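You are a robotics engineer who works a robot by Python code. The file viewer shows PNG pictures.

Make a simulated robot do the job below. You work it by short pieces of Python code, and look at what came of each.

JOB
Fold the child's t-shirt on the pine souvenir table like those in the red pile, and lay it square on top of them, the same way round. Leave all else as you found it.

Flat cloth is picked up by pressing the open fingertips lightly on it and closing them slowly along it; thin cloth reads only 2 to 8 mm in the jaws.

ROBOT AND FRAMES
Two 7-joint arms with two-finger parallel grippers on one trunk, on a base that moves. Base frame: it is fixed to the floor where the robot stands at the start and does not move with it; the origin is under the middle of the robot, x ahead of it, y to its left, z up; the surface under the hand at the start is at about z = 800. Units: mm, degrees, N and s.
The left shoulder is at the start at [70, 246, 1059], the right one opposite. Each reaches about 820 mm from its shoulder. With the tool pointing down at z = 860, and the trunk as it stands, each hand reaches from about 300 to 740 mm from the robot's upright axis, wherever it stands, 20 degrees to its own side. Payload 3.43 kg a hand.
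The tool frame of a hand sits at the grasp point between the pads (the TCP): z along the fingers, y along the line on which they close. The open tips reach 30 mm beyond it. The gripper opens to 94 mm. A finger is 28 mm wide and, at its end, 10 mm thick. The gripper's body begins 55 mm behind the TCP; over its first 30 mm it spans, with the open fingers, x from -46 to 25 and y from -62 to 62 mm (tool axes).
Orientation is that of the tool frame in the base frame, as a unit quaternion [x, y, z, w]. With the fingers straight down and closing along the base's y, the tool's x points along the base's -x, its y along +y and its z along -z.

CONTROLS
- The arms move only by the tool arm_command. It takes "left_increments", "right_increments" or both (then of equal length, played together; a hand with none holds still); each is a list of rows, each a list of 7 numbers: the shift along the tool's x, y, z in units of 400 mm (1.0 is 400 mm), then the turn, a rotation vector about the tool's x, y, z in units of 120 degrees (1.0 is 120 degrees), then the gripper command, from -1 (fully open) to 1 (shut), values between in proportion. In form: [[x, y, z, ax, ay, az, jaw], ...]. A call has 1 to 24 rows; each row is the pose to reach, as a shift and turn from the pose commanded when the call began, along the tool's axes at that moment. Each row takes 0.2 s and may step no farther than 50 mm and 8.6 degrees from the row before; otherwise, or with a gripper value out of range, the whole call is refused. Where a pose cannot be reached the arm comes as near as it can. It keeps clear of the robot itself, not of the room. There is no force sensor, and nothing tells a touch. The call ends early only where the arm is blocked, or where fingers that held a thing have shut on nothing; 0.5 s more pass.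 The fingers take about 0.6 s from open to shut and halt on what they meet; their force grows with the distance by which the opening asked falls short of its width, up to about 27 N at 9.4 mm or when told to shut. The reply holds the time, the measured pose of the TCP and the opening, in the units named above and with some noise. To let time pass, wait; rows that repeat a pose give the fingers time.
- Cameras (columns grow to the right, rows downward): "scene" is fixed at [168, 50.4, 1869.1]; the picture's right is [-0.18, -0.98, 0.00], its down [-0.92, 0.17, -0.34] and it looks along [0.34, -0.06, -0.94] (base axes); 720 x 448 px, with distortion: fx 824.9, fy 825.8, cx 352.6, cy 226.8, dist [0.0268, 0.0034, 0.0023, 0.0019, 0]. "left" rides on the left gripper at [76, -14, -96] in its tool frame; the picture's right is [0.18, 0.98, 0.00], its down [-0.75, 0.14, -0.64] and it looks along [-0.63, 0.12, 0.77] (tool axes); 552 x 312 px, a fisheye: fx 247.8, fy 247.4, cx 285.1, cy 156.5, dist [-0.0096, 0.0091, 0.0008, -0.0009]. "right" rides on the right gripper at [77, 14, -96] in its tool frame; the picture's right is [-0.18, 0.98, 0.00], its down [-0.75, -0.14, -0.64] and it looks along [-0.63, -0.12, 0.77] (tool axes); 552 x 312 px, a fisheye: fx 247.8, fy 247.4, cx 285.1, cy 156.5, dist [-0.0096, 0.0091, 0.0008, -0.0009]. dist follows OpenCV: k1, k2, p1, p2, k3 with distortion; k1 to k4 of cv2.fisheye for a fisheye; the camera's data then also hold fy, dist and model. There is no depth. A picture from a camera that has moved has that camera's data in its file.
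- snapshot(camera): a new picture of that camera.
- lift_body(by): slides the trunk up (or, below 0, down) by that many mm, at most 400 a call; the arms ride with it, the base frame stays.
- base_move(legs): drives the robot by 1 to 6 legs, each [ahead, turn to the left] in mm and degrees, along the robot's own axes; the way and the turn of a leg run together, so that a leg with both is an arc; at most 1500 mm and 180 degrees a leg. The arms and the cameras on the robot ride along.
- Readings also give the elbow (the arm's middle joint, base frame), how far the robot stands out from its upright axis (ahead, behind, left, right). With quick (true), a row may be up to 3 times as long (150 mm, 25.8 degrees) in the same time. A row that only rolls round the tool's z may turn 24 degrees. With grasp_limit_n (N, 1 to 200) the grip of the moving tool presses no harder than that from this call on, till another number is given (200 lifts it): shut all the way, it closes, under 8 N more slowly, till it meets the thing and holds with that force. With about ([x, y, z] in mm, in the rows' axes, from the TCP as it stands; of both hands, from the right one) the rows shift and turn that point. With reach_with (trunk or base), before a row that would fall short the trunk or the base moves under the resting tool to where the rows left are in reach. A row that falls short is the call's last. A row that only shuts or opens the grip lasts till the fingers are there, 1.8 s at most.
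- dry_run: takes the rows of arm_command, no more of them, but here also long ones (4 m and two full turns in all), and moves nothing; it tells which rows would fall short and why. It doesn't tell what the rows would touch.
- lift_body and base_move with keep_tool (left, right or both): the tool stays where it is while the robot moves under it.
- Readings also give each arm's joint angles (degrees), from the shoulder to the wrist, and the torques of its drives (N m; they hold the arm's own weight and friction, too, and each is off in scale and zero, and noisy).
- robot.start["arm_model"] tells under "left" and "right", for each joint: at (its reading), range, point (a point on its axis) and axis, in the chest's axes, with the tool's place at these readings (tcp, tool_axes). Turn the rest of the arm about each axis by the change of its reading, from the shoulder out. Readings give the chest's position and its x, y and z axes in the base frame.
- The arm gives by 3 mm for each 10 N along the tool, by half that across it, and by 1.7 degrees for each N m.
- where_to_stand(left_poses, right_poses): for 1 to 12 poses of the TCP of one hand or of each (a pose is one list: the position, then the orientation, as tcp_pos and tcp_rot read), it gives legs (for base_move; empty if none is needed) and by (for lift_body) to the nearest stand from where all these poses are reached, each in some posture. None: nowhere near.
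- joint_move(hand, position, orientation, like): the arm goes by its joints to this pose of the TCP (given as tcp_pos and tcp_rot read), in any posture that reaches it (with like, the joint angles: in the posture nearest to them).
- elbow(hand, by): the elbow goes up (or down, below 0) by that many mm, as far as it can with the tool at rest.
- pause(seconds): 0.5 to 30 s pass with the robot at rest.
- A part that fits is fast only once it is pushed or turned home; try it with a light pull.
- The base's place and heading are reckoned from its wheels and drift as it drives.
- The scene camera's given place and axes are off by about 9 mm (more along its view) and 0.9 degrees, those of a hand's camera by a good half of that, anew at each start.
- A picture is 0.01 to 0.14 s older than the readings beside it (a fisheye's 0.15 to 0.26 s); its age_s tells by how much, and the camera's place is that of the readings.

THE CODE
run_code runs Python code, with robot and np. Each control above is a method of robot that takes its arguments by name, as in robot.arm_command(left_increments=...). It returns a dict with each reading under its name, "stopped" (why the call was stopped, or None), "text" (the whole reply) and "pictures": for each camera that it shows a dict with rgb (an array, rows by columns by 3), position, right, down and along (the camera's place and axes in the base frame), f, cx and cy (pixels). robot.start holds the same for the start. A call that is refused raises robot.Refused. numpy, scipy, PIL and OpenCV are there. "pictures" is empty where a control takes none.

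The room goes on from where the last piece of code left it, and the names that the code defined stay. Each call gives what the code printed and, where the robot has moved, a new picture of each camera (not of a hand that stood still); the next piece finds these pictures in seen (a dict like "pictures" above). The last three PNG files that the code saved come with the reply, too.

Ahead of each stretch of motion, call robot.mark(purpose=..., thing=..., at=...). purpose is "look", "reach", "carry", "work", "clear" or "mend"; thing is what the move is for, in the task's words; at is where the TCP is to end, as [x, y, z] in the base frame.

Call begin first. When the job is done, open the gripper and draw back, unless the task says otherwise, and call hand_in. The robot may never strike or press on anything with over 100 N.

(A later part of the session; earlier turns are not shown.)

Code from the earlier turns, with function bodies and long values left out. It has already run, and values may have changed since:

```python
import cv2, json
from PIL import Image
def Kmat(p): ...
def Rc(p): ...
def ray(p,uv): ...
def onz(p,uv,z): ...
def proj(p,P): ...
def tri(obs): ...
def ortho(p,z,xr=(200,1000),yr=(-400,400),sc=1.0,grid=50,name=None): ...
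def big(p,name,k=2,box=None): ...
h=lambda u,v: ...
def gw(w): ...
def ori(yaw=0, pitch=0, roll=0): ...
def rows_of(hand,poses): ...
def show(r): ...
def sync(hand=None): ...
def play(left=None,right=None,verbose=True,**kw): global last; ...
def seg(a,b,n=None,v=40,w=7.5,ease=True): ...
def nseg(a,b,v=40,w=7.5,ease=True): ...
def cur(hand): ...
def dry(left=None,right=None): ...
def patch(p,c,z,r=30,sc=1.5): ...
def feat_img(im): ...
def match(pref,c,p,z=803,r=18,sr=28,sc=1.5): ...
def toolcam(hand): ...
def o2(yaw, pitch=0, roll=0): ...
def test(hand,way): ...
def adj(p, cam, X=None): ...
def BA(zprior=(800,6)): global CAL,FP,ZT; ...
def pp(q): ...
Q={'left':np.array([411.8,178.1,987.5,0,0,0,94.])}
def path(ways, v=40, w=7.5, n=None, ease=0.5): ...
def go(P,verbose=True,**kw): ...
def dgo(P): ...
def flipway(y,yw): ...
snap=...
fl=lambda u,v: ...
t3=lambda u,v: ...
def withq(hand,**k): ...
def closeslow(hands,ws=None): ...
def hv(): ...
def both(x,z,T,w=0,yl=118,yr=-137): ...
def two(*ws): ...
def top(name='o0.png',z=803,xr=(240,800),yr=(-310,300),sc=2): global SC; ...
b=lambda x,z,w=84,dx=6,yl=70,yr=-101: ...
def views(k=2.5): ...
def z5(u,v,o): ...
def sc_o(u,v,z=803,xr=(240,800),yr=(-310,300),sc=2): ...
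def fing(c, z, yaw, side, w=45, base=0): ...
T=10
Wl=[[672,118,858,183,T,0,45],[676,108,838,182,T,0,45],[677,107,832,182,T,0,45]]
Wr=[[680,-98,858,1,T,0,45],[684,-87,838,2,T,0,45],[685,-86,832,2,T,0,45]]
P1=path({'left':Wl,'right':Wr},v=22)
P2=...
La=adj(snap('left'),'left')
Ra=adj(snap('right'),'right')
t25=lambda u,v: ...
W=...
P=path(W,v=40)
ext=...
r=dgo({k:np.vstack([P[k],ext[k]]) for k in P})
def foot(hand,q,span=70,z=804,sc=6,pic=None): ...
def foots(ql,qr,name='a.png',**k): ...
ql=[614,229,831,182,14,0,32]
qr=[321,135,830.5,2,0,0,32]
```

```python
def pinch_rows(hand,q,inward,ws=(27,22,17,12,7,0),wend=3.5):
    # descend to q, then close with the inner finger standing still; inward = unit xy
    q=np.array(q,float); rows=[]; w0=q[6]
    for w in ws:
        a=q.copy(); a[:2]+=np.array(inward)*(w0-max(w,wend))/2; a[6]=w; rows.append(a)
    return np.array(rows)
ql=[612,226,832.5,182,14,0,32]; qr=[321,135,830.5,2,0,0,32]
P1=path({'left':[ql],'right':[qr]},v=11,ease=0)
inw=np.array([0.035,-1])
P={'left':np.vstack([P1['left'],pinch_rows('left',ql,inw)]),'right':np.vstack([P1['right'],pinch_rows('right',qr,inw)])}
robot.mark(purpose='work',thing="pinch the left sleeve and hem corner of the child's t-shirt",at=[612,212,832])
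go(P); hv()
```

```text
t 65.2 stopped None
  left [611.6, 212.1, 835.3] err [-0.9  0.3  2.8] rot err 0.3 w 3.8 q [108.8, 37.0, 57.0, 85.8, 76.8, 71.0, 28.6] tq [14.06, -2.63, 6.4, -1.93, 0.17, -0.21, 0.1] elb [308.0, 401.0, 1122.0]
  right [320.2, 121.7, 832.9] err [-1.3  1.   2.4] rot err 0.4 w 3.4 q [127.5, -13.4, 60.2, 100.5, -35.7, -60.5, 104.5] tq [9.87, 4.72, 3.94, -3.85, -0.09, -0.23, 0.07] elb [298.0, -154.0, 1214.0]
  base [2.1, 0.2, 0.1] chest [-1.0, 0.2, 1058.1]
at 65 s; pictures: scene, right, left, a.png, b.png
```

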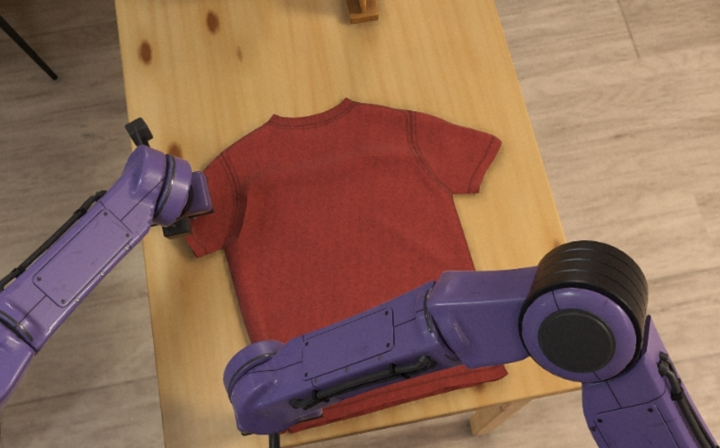

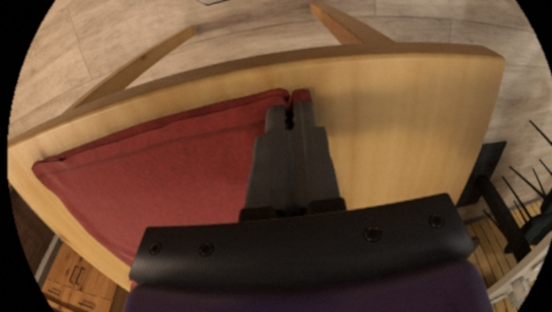

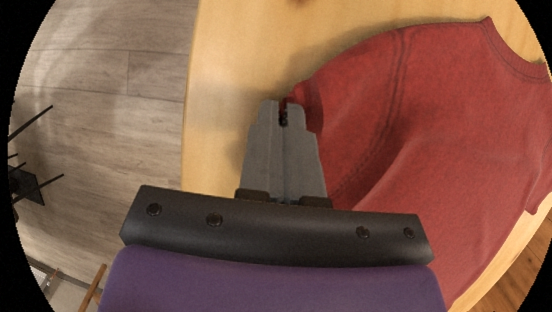

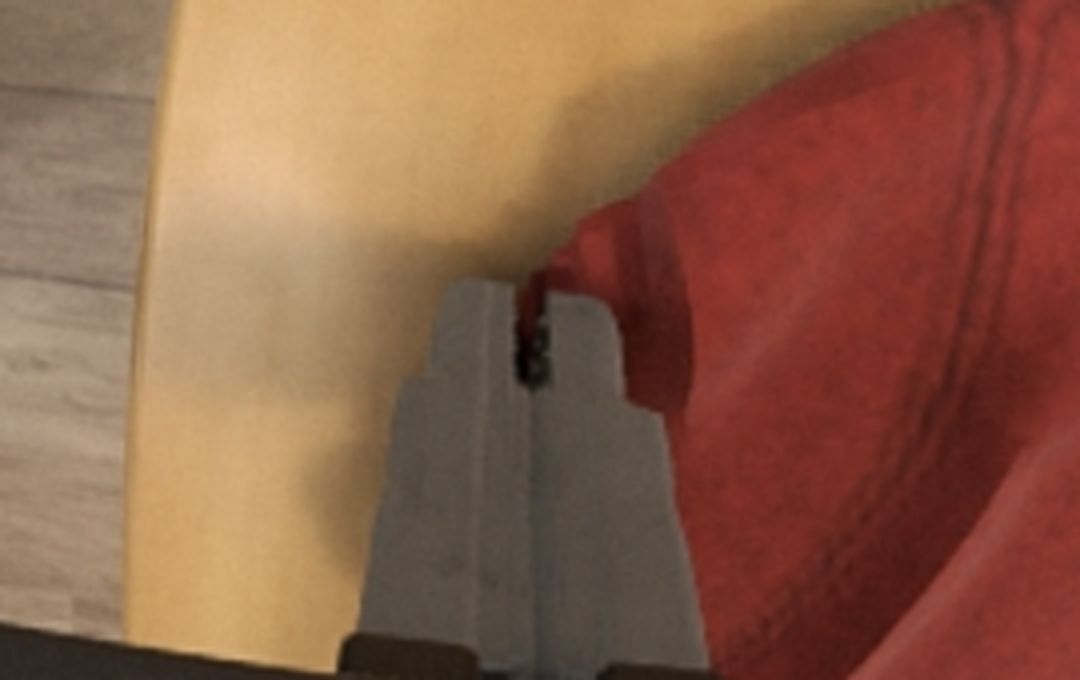

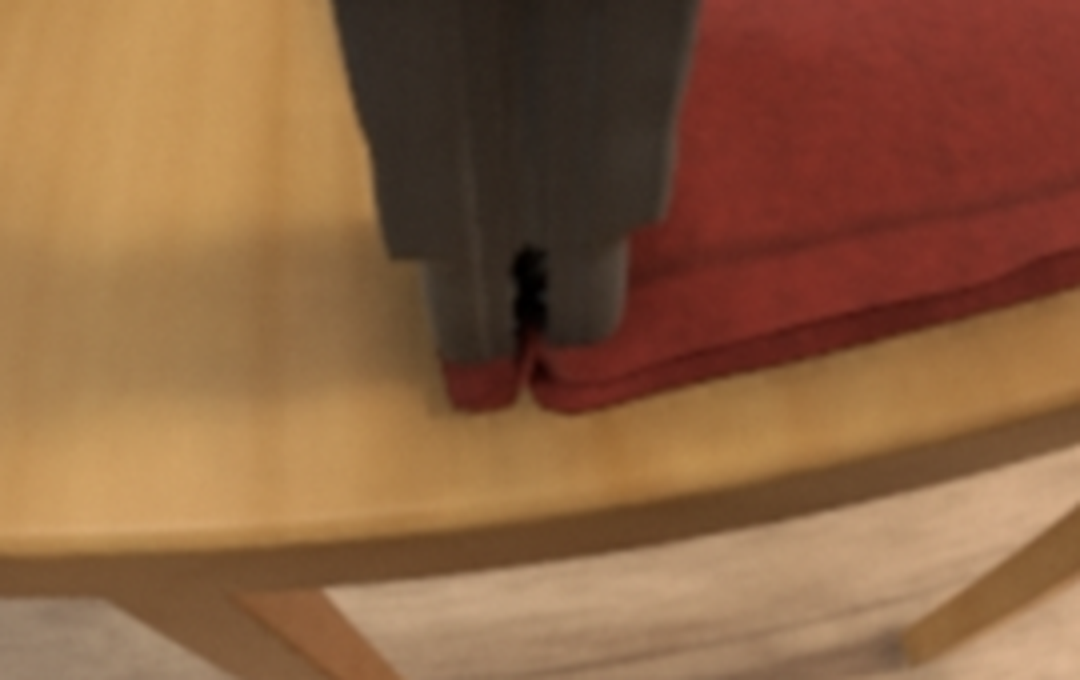

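```python
def arc(q0,q1,hgt,n=14,early=(0,)):
    q0=np.array(q0,float);q1=np.array(q1,float); out=[]
    for i in range(1,n+1):
        t=i/n; th=np.pi*t; f=(1-np.cos(th))/2
        q=q0+(q1-q0)*f
        for k in early: q[k]=q0[k]+(q1[k]-q0[k])*min(1,np.sin(min(t*1.6,1)*np.pi/2))
        q[2]=q0[2]+(q1[2]-q0[2])*t+hgt*np.sin(th); out.append(q)
    return np.array(out)
P={'left':arc(withq('left',z=835),[629,-17,849,192,14,0,0],92,n=16),'right':arc(withq('right',z=833),[321,64,846,2,0,0,0],23,n=16)}
r=dgo(P)
if 'every row' in r['text']:
    robot.mark(purpose='work',thing="fold the left side of the child's t-shirt over its back",at=[629,-17,849])
    go(P); views()
```

```text
every row is in reach
t 68.8 stopped None
  left [629.2, -16.6, 849.3] err [0.2 0.4 0.3] rot err 0.3 w 3.4 q [101.8, 0.5, 64.1, 57.5, 80.3, 78.9, 44.4] tq [18.76, 1.61, 5.91, -3.31, -0.3, -0.32, 0.09] elb [356.0, 222.0, 1105.0]
  right [320.9, 64.0, 846.2] err [-0.1  0.   0.2] rot err 0.2 w 3.4 q [131.0, -3.1, 58.9, 112.2, -38.9, -58.8, 104.2] tq [10.38, 3.61, 5.71, -4.77, -0.07, 0.25, 0.09] elb [297.0, -205.0, 1236.0]
  base [2.1, 0.2, 0.1] chest [0.2, 0.0, 1058.6]
at 69 s; pictures: scene, right, left, a.png, b.png, o0.png
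```

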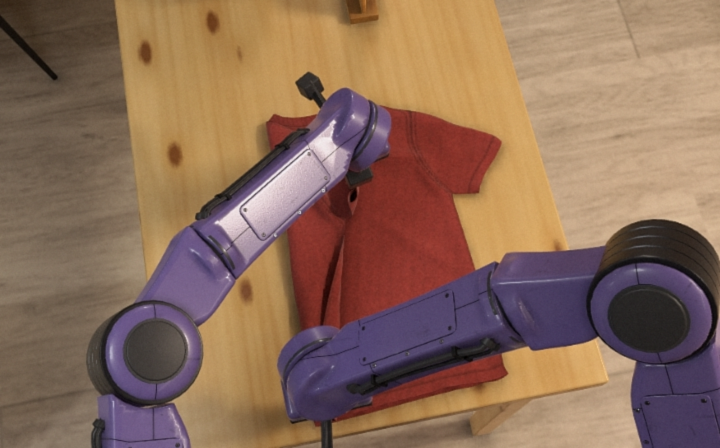

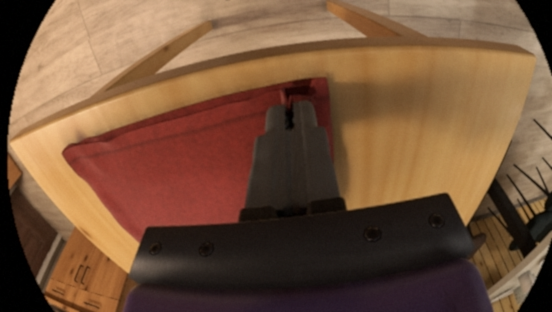

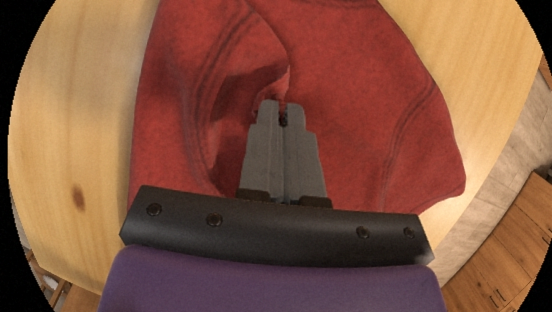

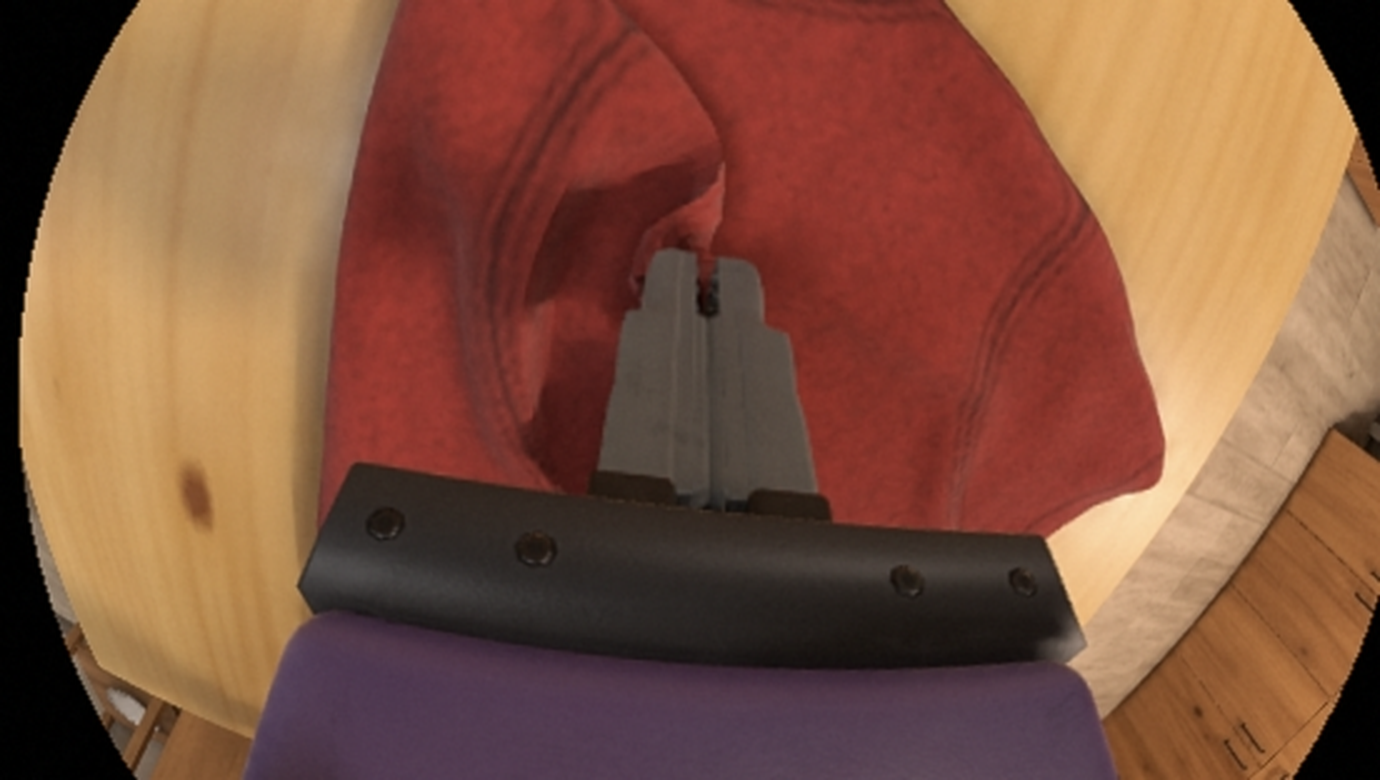

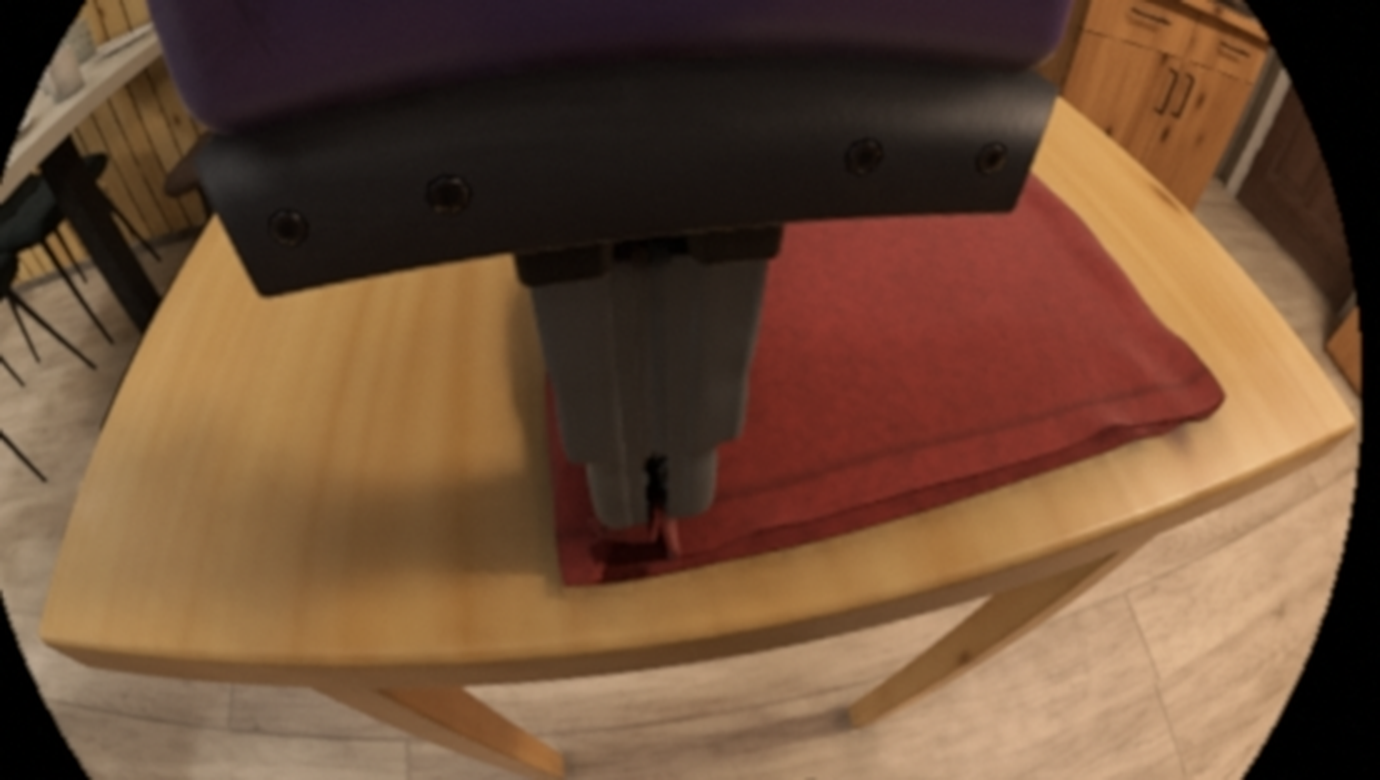

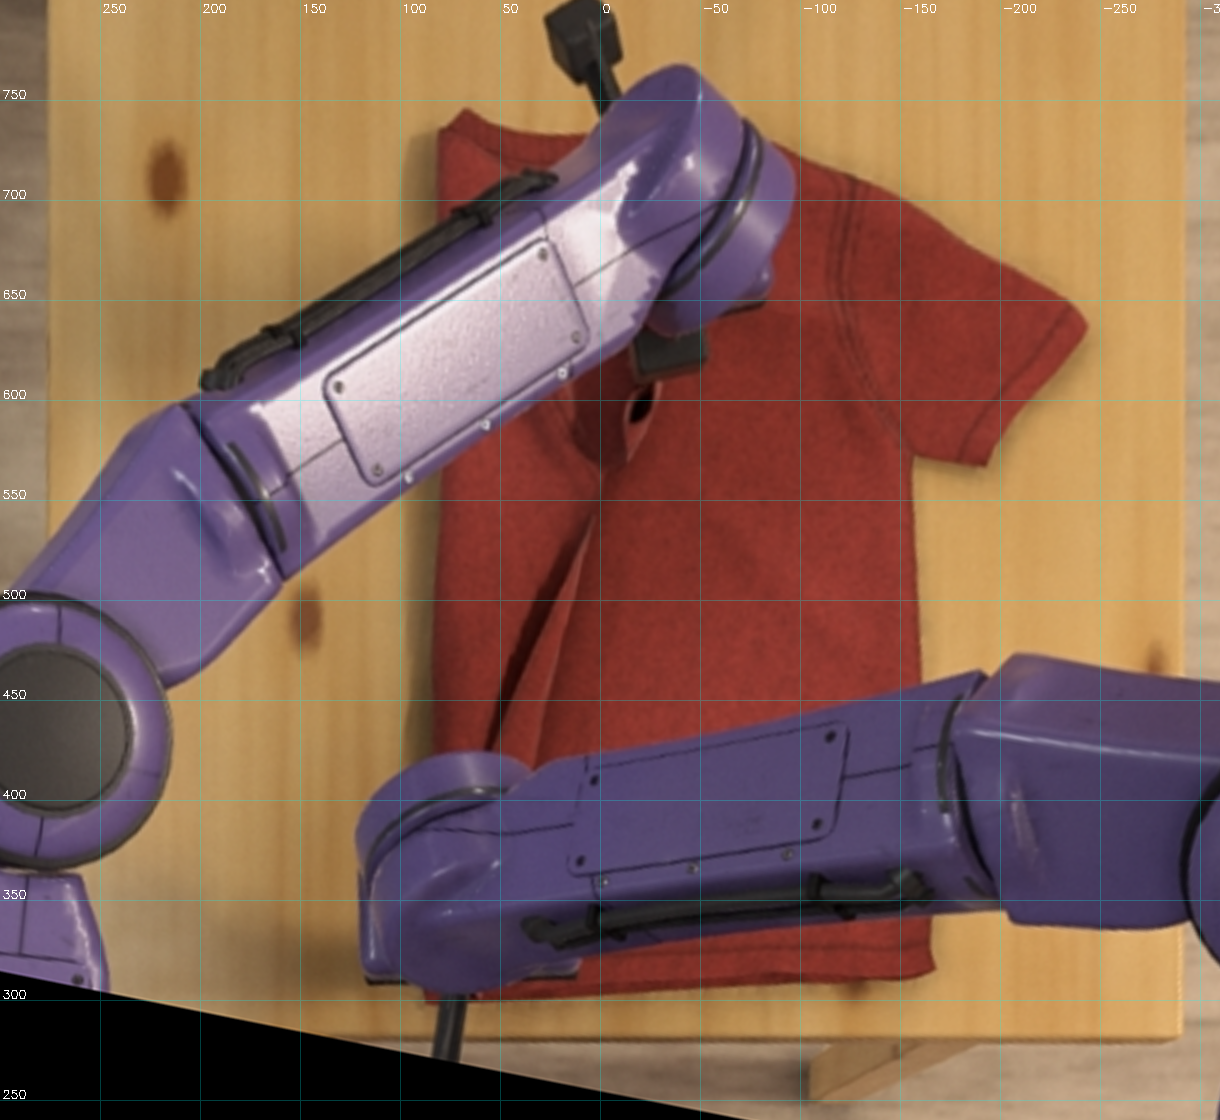

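```python
La=adj(snap('left',6),'left')
ortho(La,812,(540,740),(-100,140),5,grid=20,name='a.png')
big(snap('scene',6),'b.png',5,(250,90,420,340))
```

```text
at 69 s; pictures: a.png, b.png
```

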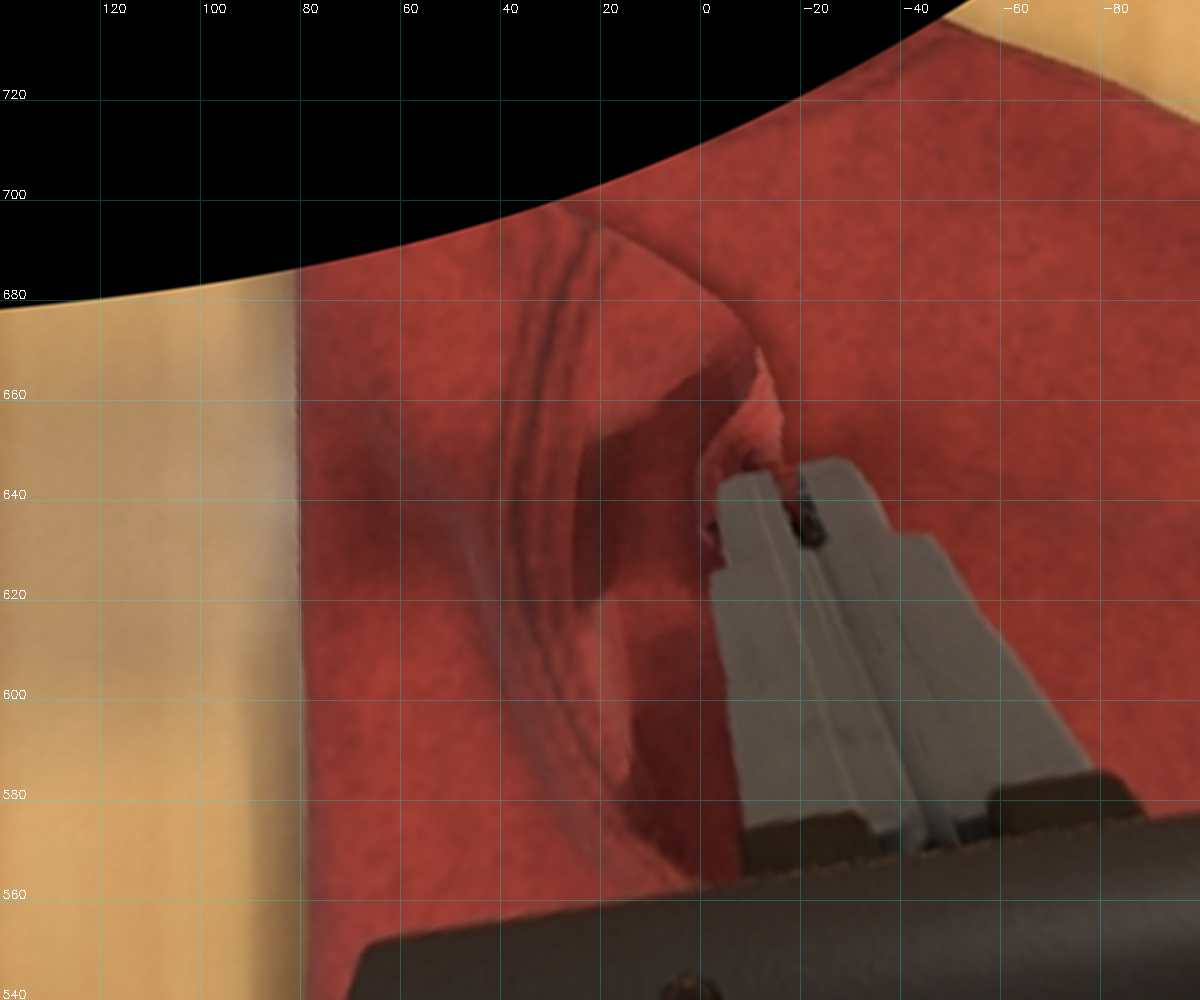

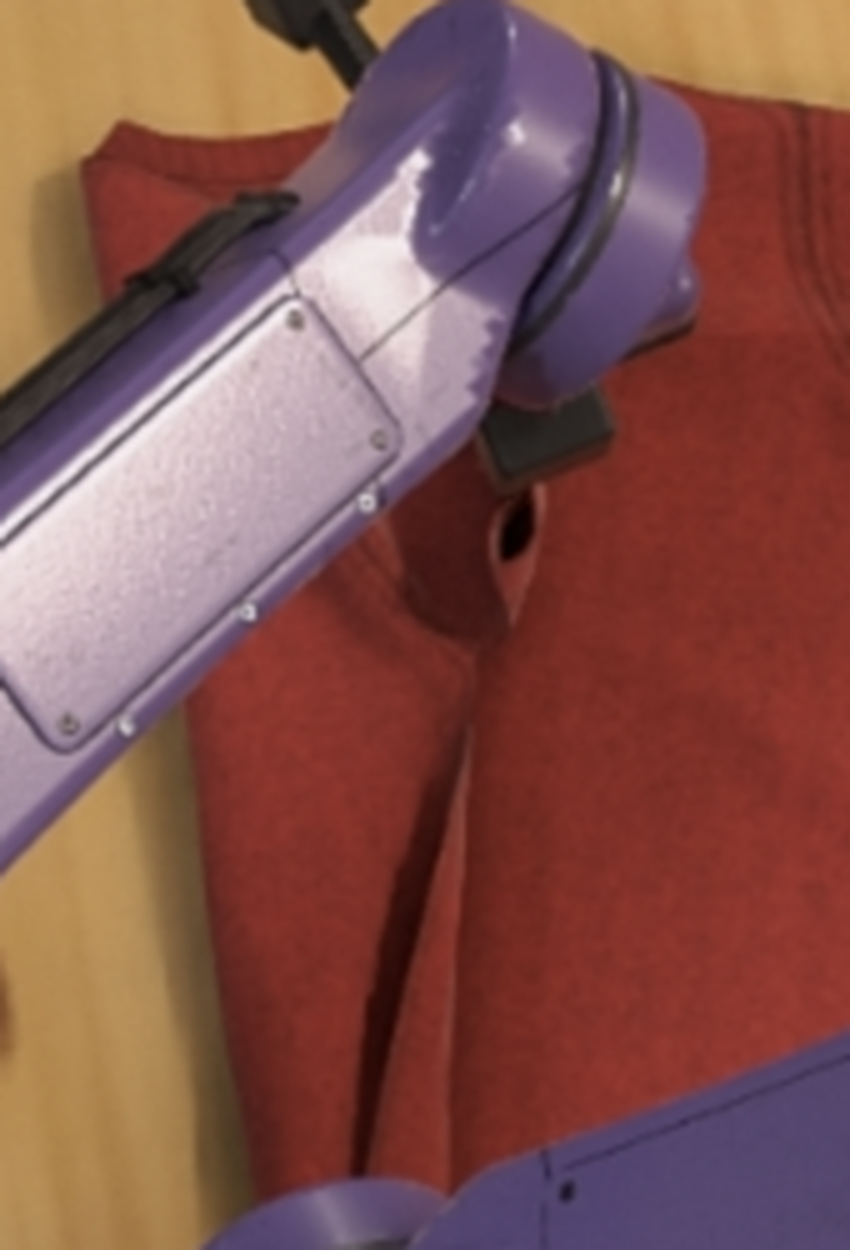

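```python
def tip2tcp(q):
    q=np.array(q,float); q[:3]=q[:3]-30*o2(q[3],q[4],q[5]).apply([0,0,1]); return q
def tcp2tip(q):
    q=np.array(q,float); q[:3]=q[:3]+30*o2(q[3],q[4],q[5]).apply([0,0,1]); return q
print(tcp2tip(Q['left']))
Wt=[[634,30,862,189,14,0,0],[628,100,885,185,14,0,0],[624,158,872,183,14,5,0],[626,125,876,183,15,14,0],[630,85,866,184,17,24,0],[633,50,842,185,19,32,0],[634,32,826,185,20,35,0]]
P=path({'left':[tip2tcp(q) for q in Wt]},v=20,w=6)
print(len(P['left']))
r=dgo({'left':np.vstack([P['left'][::2],tip2tcp([634,10,820,185,20,35,0]),tip2tcp([634,-30,820,185,22,35,30])])})
if 'every row' in r['text']:
    robot.mark(purpose='mend',thing="re-lay the left fold of the child's t-shirt",at=P['left'][-1][:3].round().tolist())
    go(P); views()
```

```text
[636.25765687 -17.         819.89112821 192.          14.
   0.           0.        ]
19
left hand would fall short: row 10, 11, 12 (row 10: the arm would meet the other arm; short by 10.0 mm and 1.0 degrees; no clear posture reaches the last pose from here; it does with the base 100.0 mm ahead and 0.0 to the left and the trunk moved by -150.0; it does with the tool turned by [-13.0, -19.0, -19.0] degrees about the base axes; with reach_with the robot looks for a place from which the rows are in reach)
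at 69 s; pictures: scene
```

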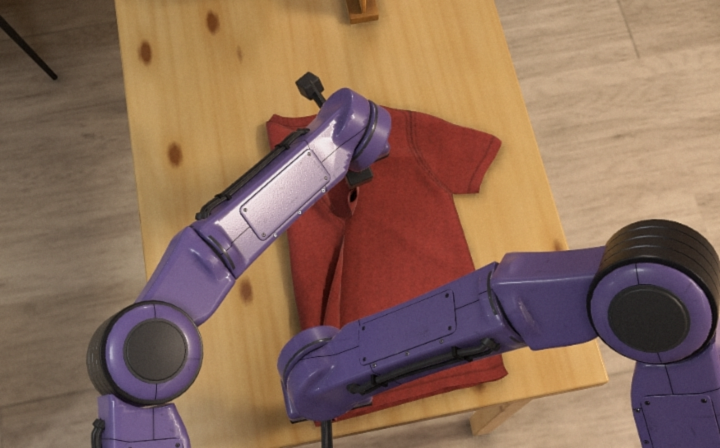

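```python
for RL in(25,20,15,10):
    Wt=[[634,30,862,189,14,0,0],[628,100,885,185,14,0,0],[624,158,872,183,14,3,0],[626,125,876,183,14,RL*.4,0],[630,85,866,184,14,RL*.7,0],[633,52,843,185,14,RL*.9,0],[634,34,827,185,14,RL,0]]
    P=path({'left':[tip2tcp(q) for q in Wt]},v=20,w=6)
    r=dgo({'left':np.vstack([P['left'][::2],tip2tcp([634,12,820,185,14,RL,0]),tip2tcp([634,-35,820,185,14,RL*.3,30])])})
    if 'every row' in r['text']: break
print(RL)
if 'every row' in r['text']:
    robot.mark(purpose='mend',thing="re-lay the left fold of the child's t-shirt",at=P['left'][-1][:3].round().tolist())
    go(P); views()
```

```text
left hand would fall short: row 11 (row 11: the arm would meet the other arm; short by 6.0 mm and 0.0 degrees; another posture of the arm reaches the last pose; with reach_with the robot looks for a place from which the rows are in reach)
every row is in reach
20
t 73.3 stopped None
  left [626.4, 23.4, 854.5] err [-0.8 -0.3  0.1] rot err 0.2 w 3.2 q [105.2, -8.1, 52.6, 51.2, 76.1, 94.1, 33.1] tq [18.84, 1.03, 4.23, -5.32, -0.32, -0.05, 0.01] elb [348.0, 182.0, 1116.0]
  right [320.8, 64.0, 846.2] err [-0.2  0.   0.2] rot err 0.2 w 3.4 q [131.0, -3.1, 58.8, 112.2, -39.0, -58.7, 104.1] tq [10.62, 4.3, 5.59, -5.1, -0.06, 0.15, 0.09] elb [297.0, -205.0, 1236.0]
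  base [2.1, 0.2, 0.1] chest [0.1, -0.0, 1059.4]
at 73 s; pictures: scene, left, a.png, b.png, o0.png
```

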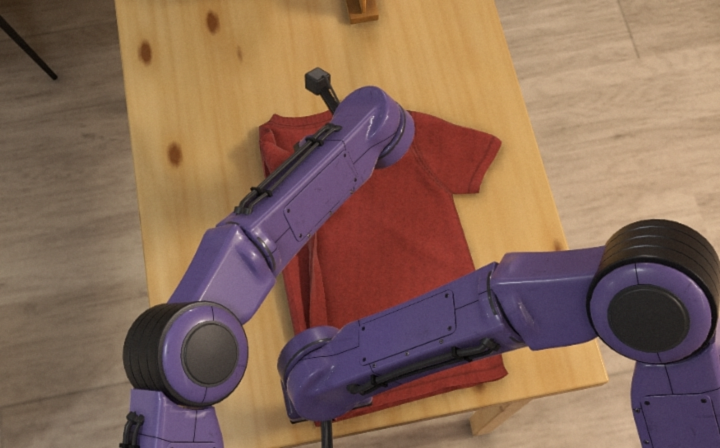

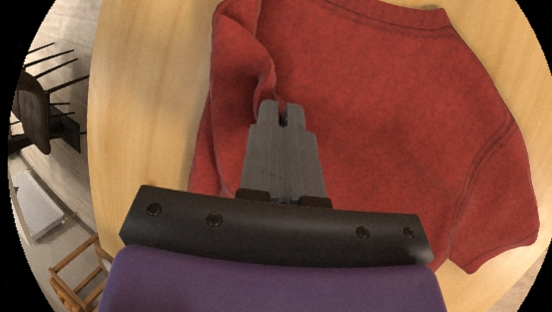

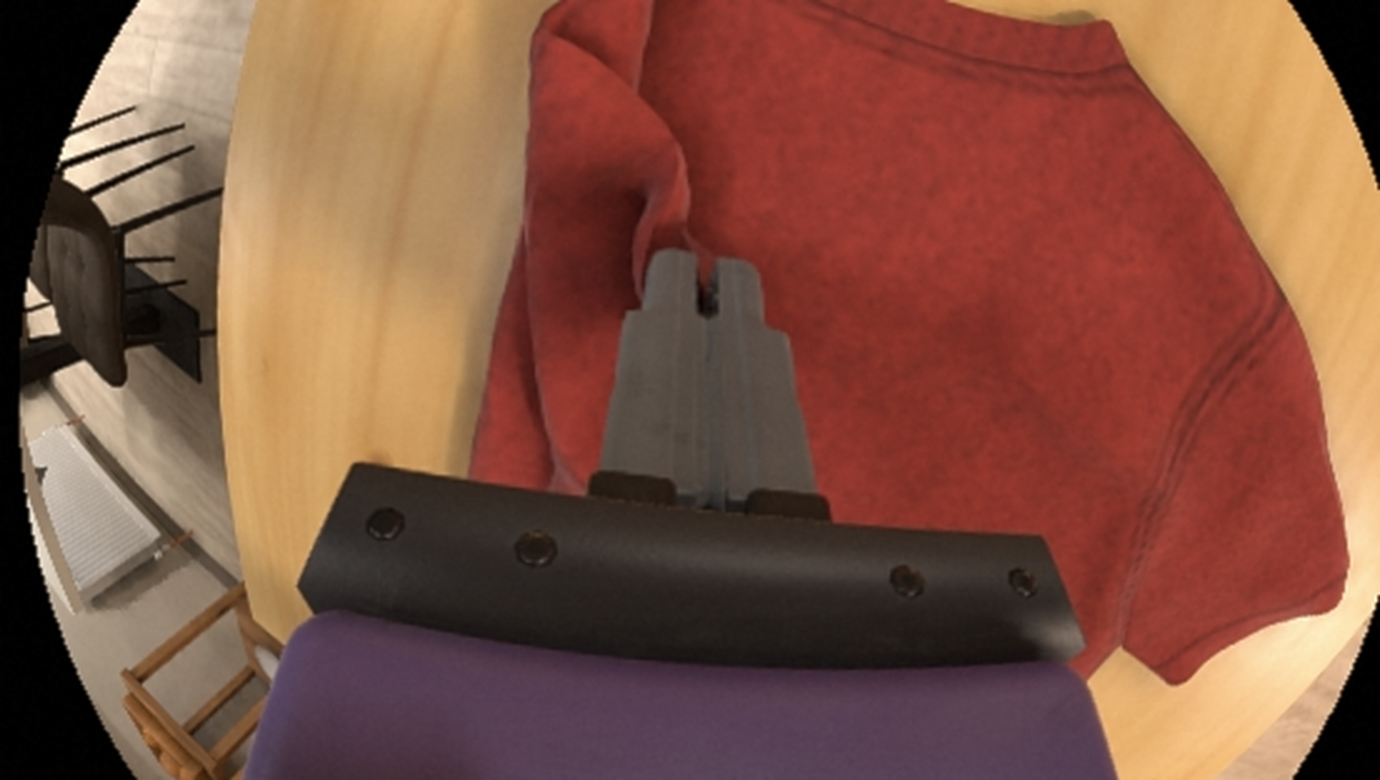

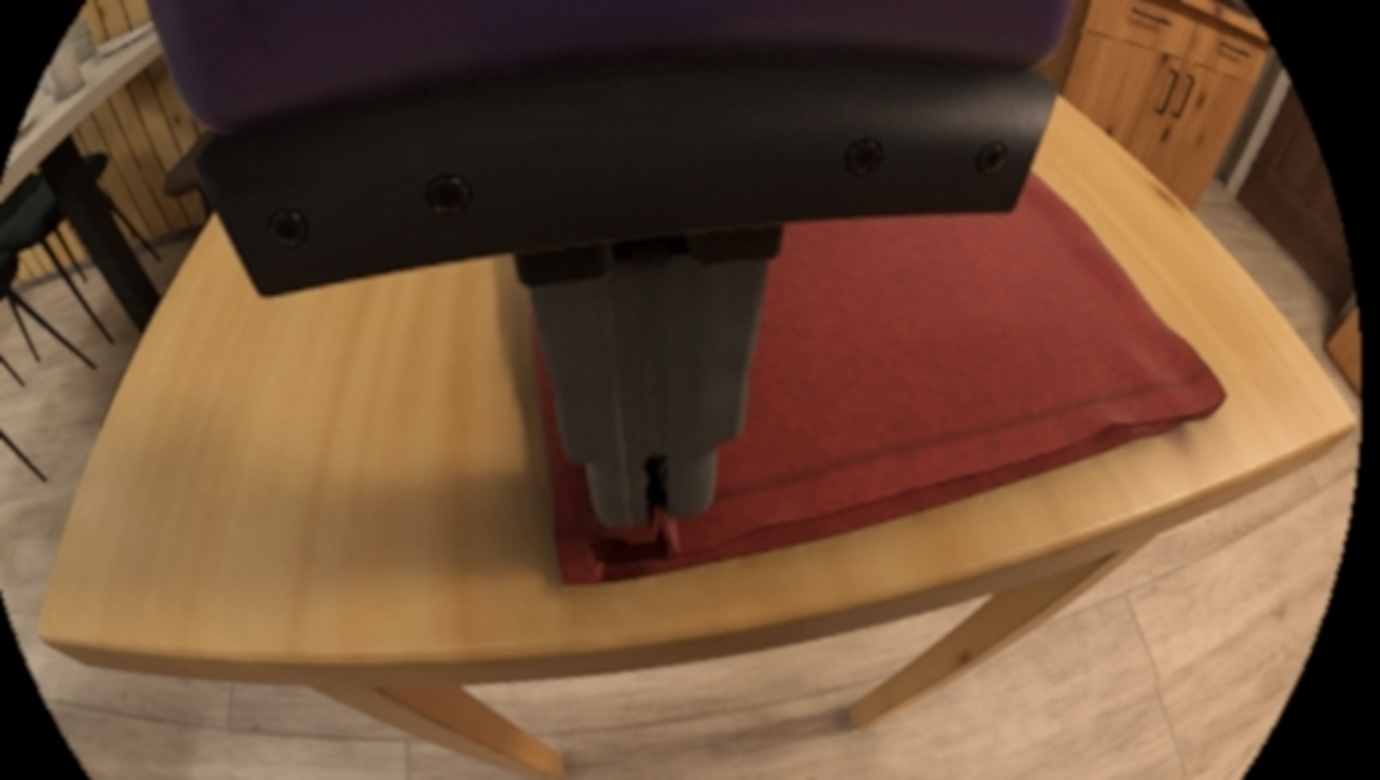

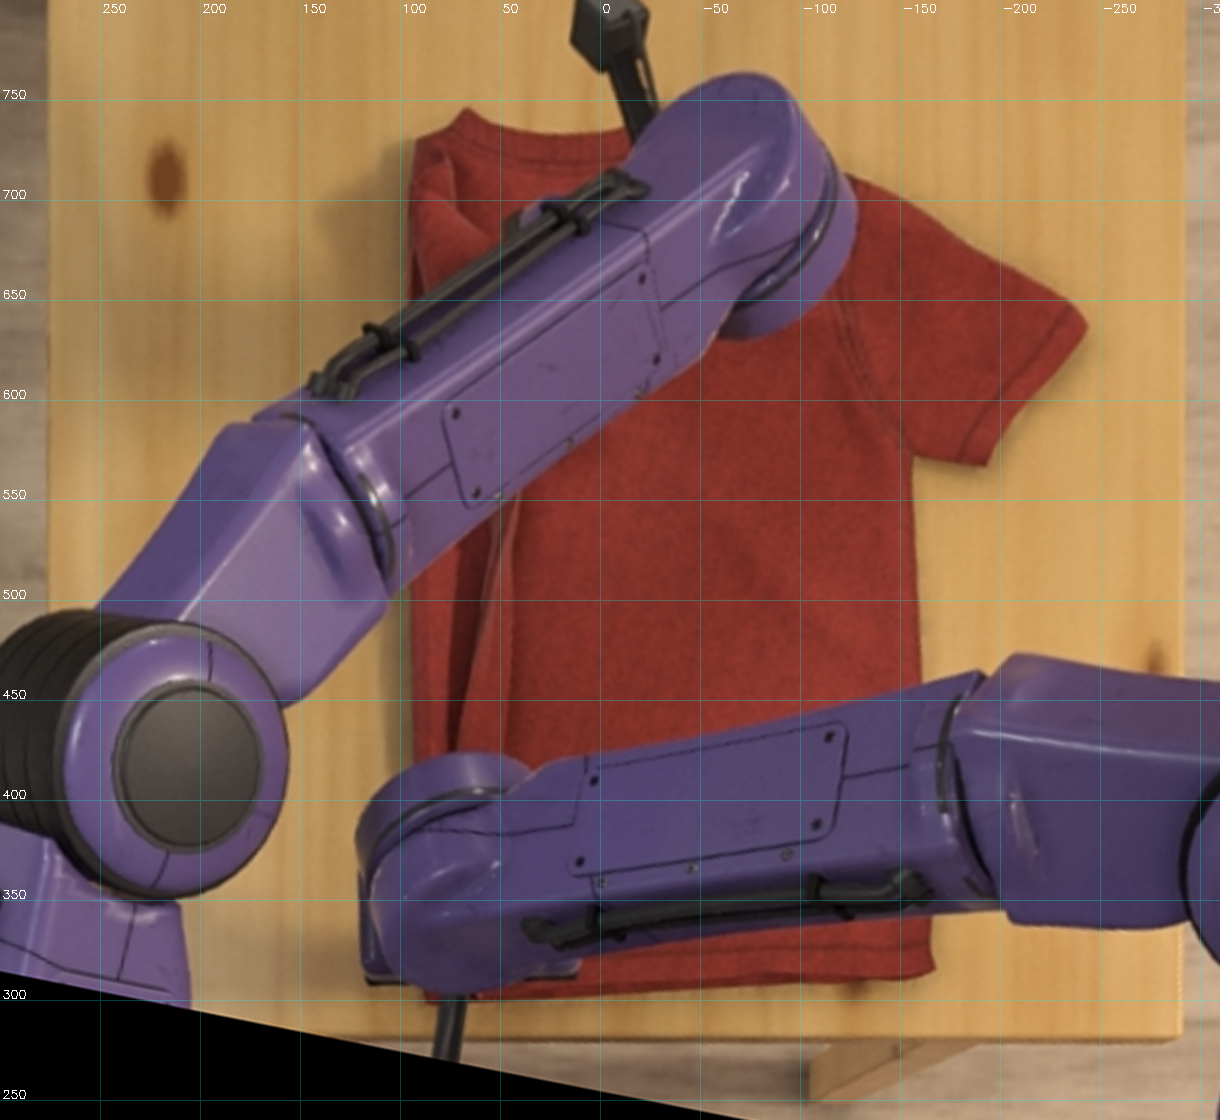

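```python
Wt=[[630,70,860,184,14,12,0],[622,140,866,183,14,4,0],[616,190,842,182,14,0,0],[614,213,822,182,14,0,0]]
P=path({'left':[tip2tcp(q) for q in Wt]},v=24,w=6)
r=dgo(P)
if 'every row' in r['text']:
    go(P); views()
```

```text
every row is in reach
t 76.1 stopped None
  left [606.5, 213.3, 851.1] err [-0.2  0.3 -0. ] rot err 0.4 w 3.2 q [111.0, 38.0, 56.8, 87.4, 77.7, 72.8, 27.4] tq [17.4, -1.02, 7.44, -2.96, -0.34, -0.4, 0.04] elb [303.0, 405.0, 1132.0]
  right [320.9, 64.1, 846.3] err [-0.1  0.1  0.3] rot err 0.3 w 3.4 q [131.0, -3.1, 58.8, 112.2, -39.0, -58.7, 104.1] tq [10.58, 3.82, 5.67, -4.95, -0.01, 0.11, 0.1] elb [297.0, -205.0, 1236.0]
  base [2.1, 0.2, 0.1] chest [0.1, 0.1, 1059.4]
at 76 s; pictures: scene, left, a.png, b.png, o0.png
```

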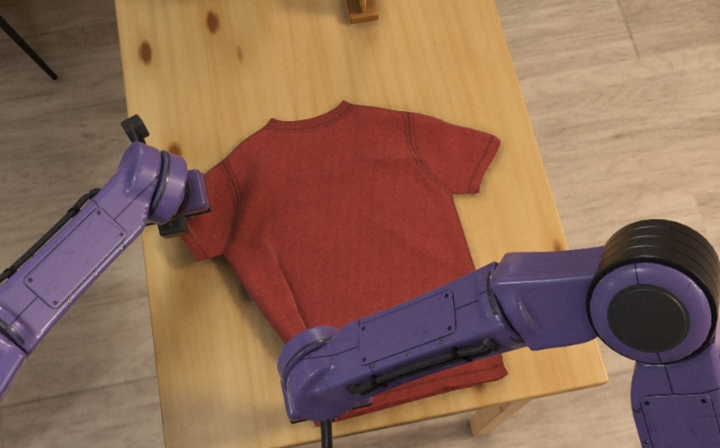

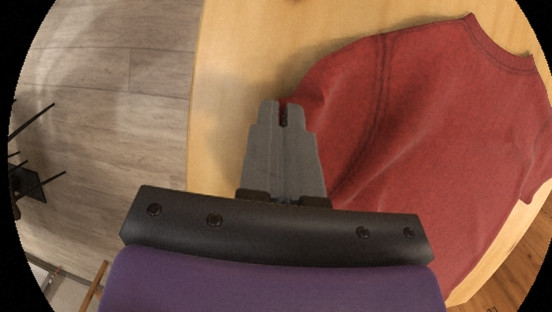

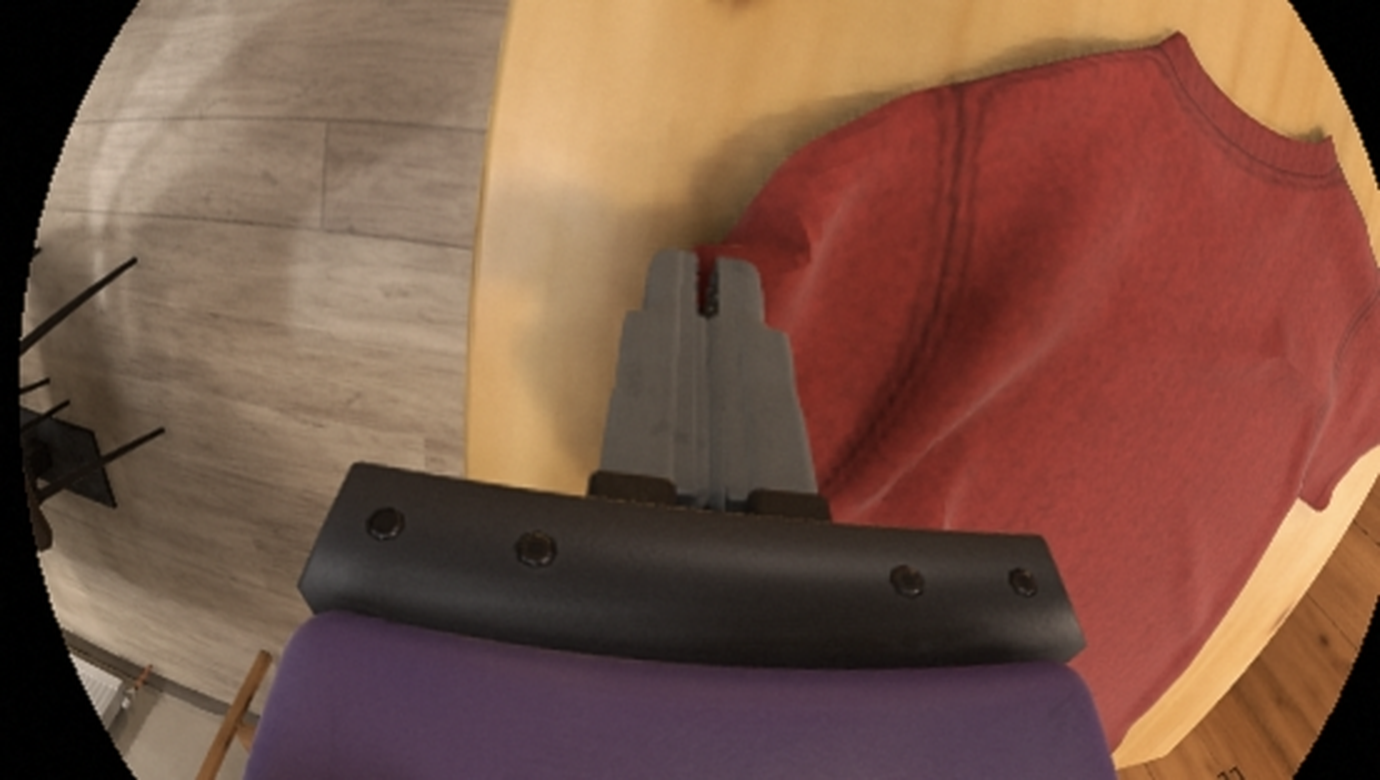

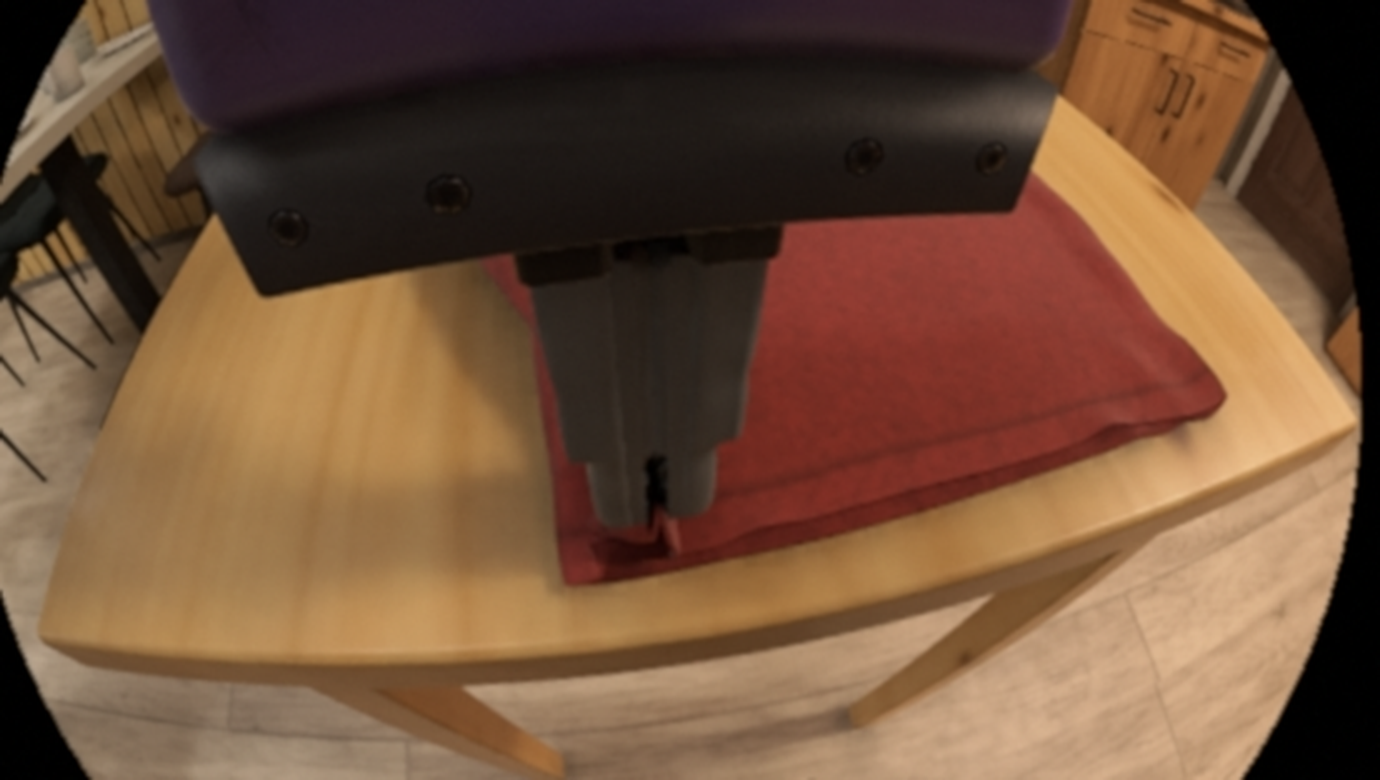

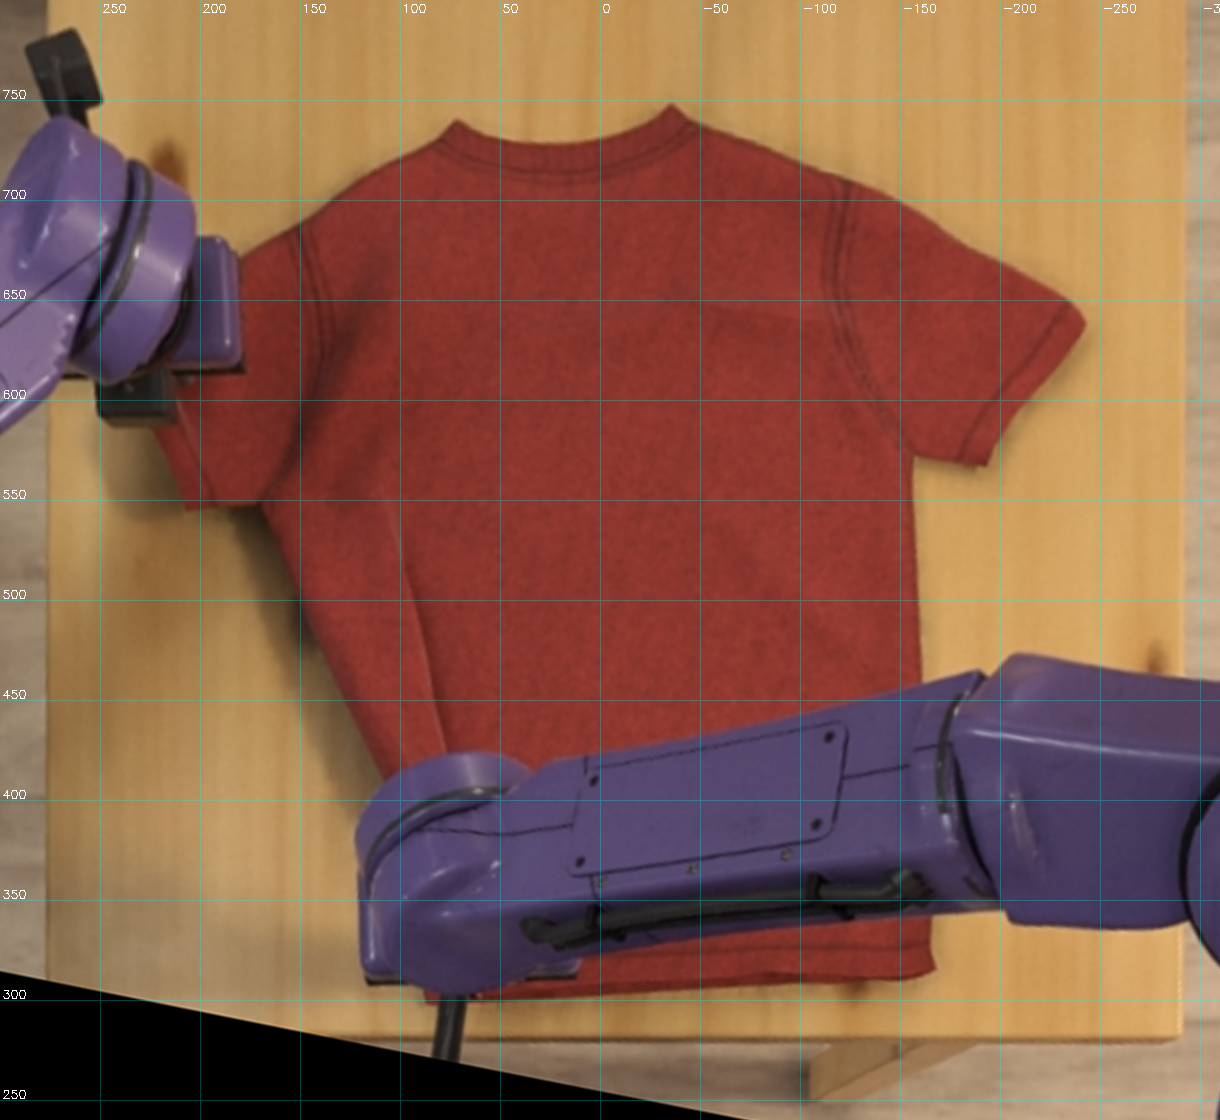

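```python
Wt=[]
for th in np.linspace(10,171,15):
    t=(th-10)/161; rr=np.interp(th,[10,50,90,130,171],[106,101,93,88,86]); a=np.radians(th)
    Wt.append([614+16*min(1,t*1.5),108+rr*np.cos(a),805+rr*np.sin(a)+4*t,182+3*t,14,20*t,0])
P={'left':np.array([tip2tcp(q) for q in Wt[1:]])}
print(np.round(Wt[-1]))
r=dgo(P)
if 'every row' in r['text']:
    go(P); views(); ortho(adj(snap('left'),'left'),812,(540,740),(-80,160),5,grid=20,name='b.png')
```

```text
[630.  23. 822. 185.  14.  20.   0.]
every row is in reach
t 79.5 stopped None
  left [623.0, 13.1, 849.9] err [-0.2  0.3  0.1] rot err 0.2 w 3.2 q [104.0, -9.6, 53.3, 49.7, 75.0, 94.9, 33.4] tq [18.4, 1.39, 4.23, -4.8, -0.4, -0.16, 0.05] elb [347.0, 175.0, 1111.0]
  right [320.7, 64.0, 846.2] err [-0.3  0.   0.2] rot err 0.2 w 3.4 q [131.0, -3.1, 58.8, 112.2, -39.0, -58.7, 104.1] tq [10.56, 4.44, 5.68, -5.11, -0.07, 0.13, 0.13] elb [297.0, -205.0, 1236.0]
  base [2.1, 0.2, 0.1] chest [0.1, 0.1, 1059.4]
at 79 s; pictures: scene, left, a.png, o0.png, b.png
```

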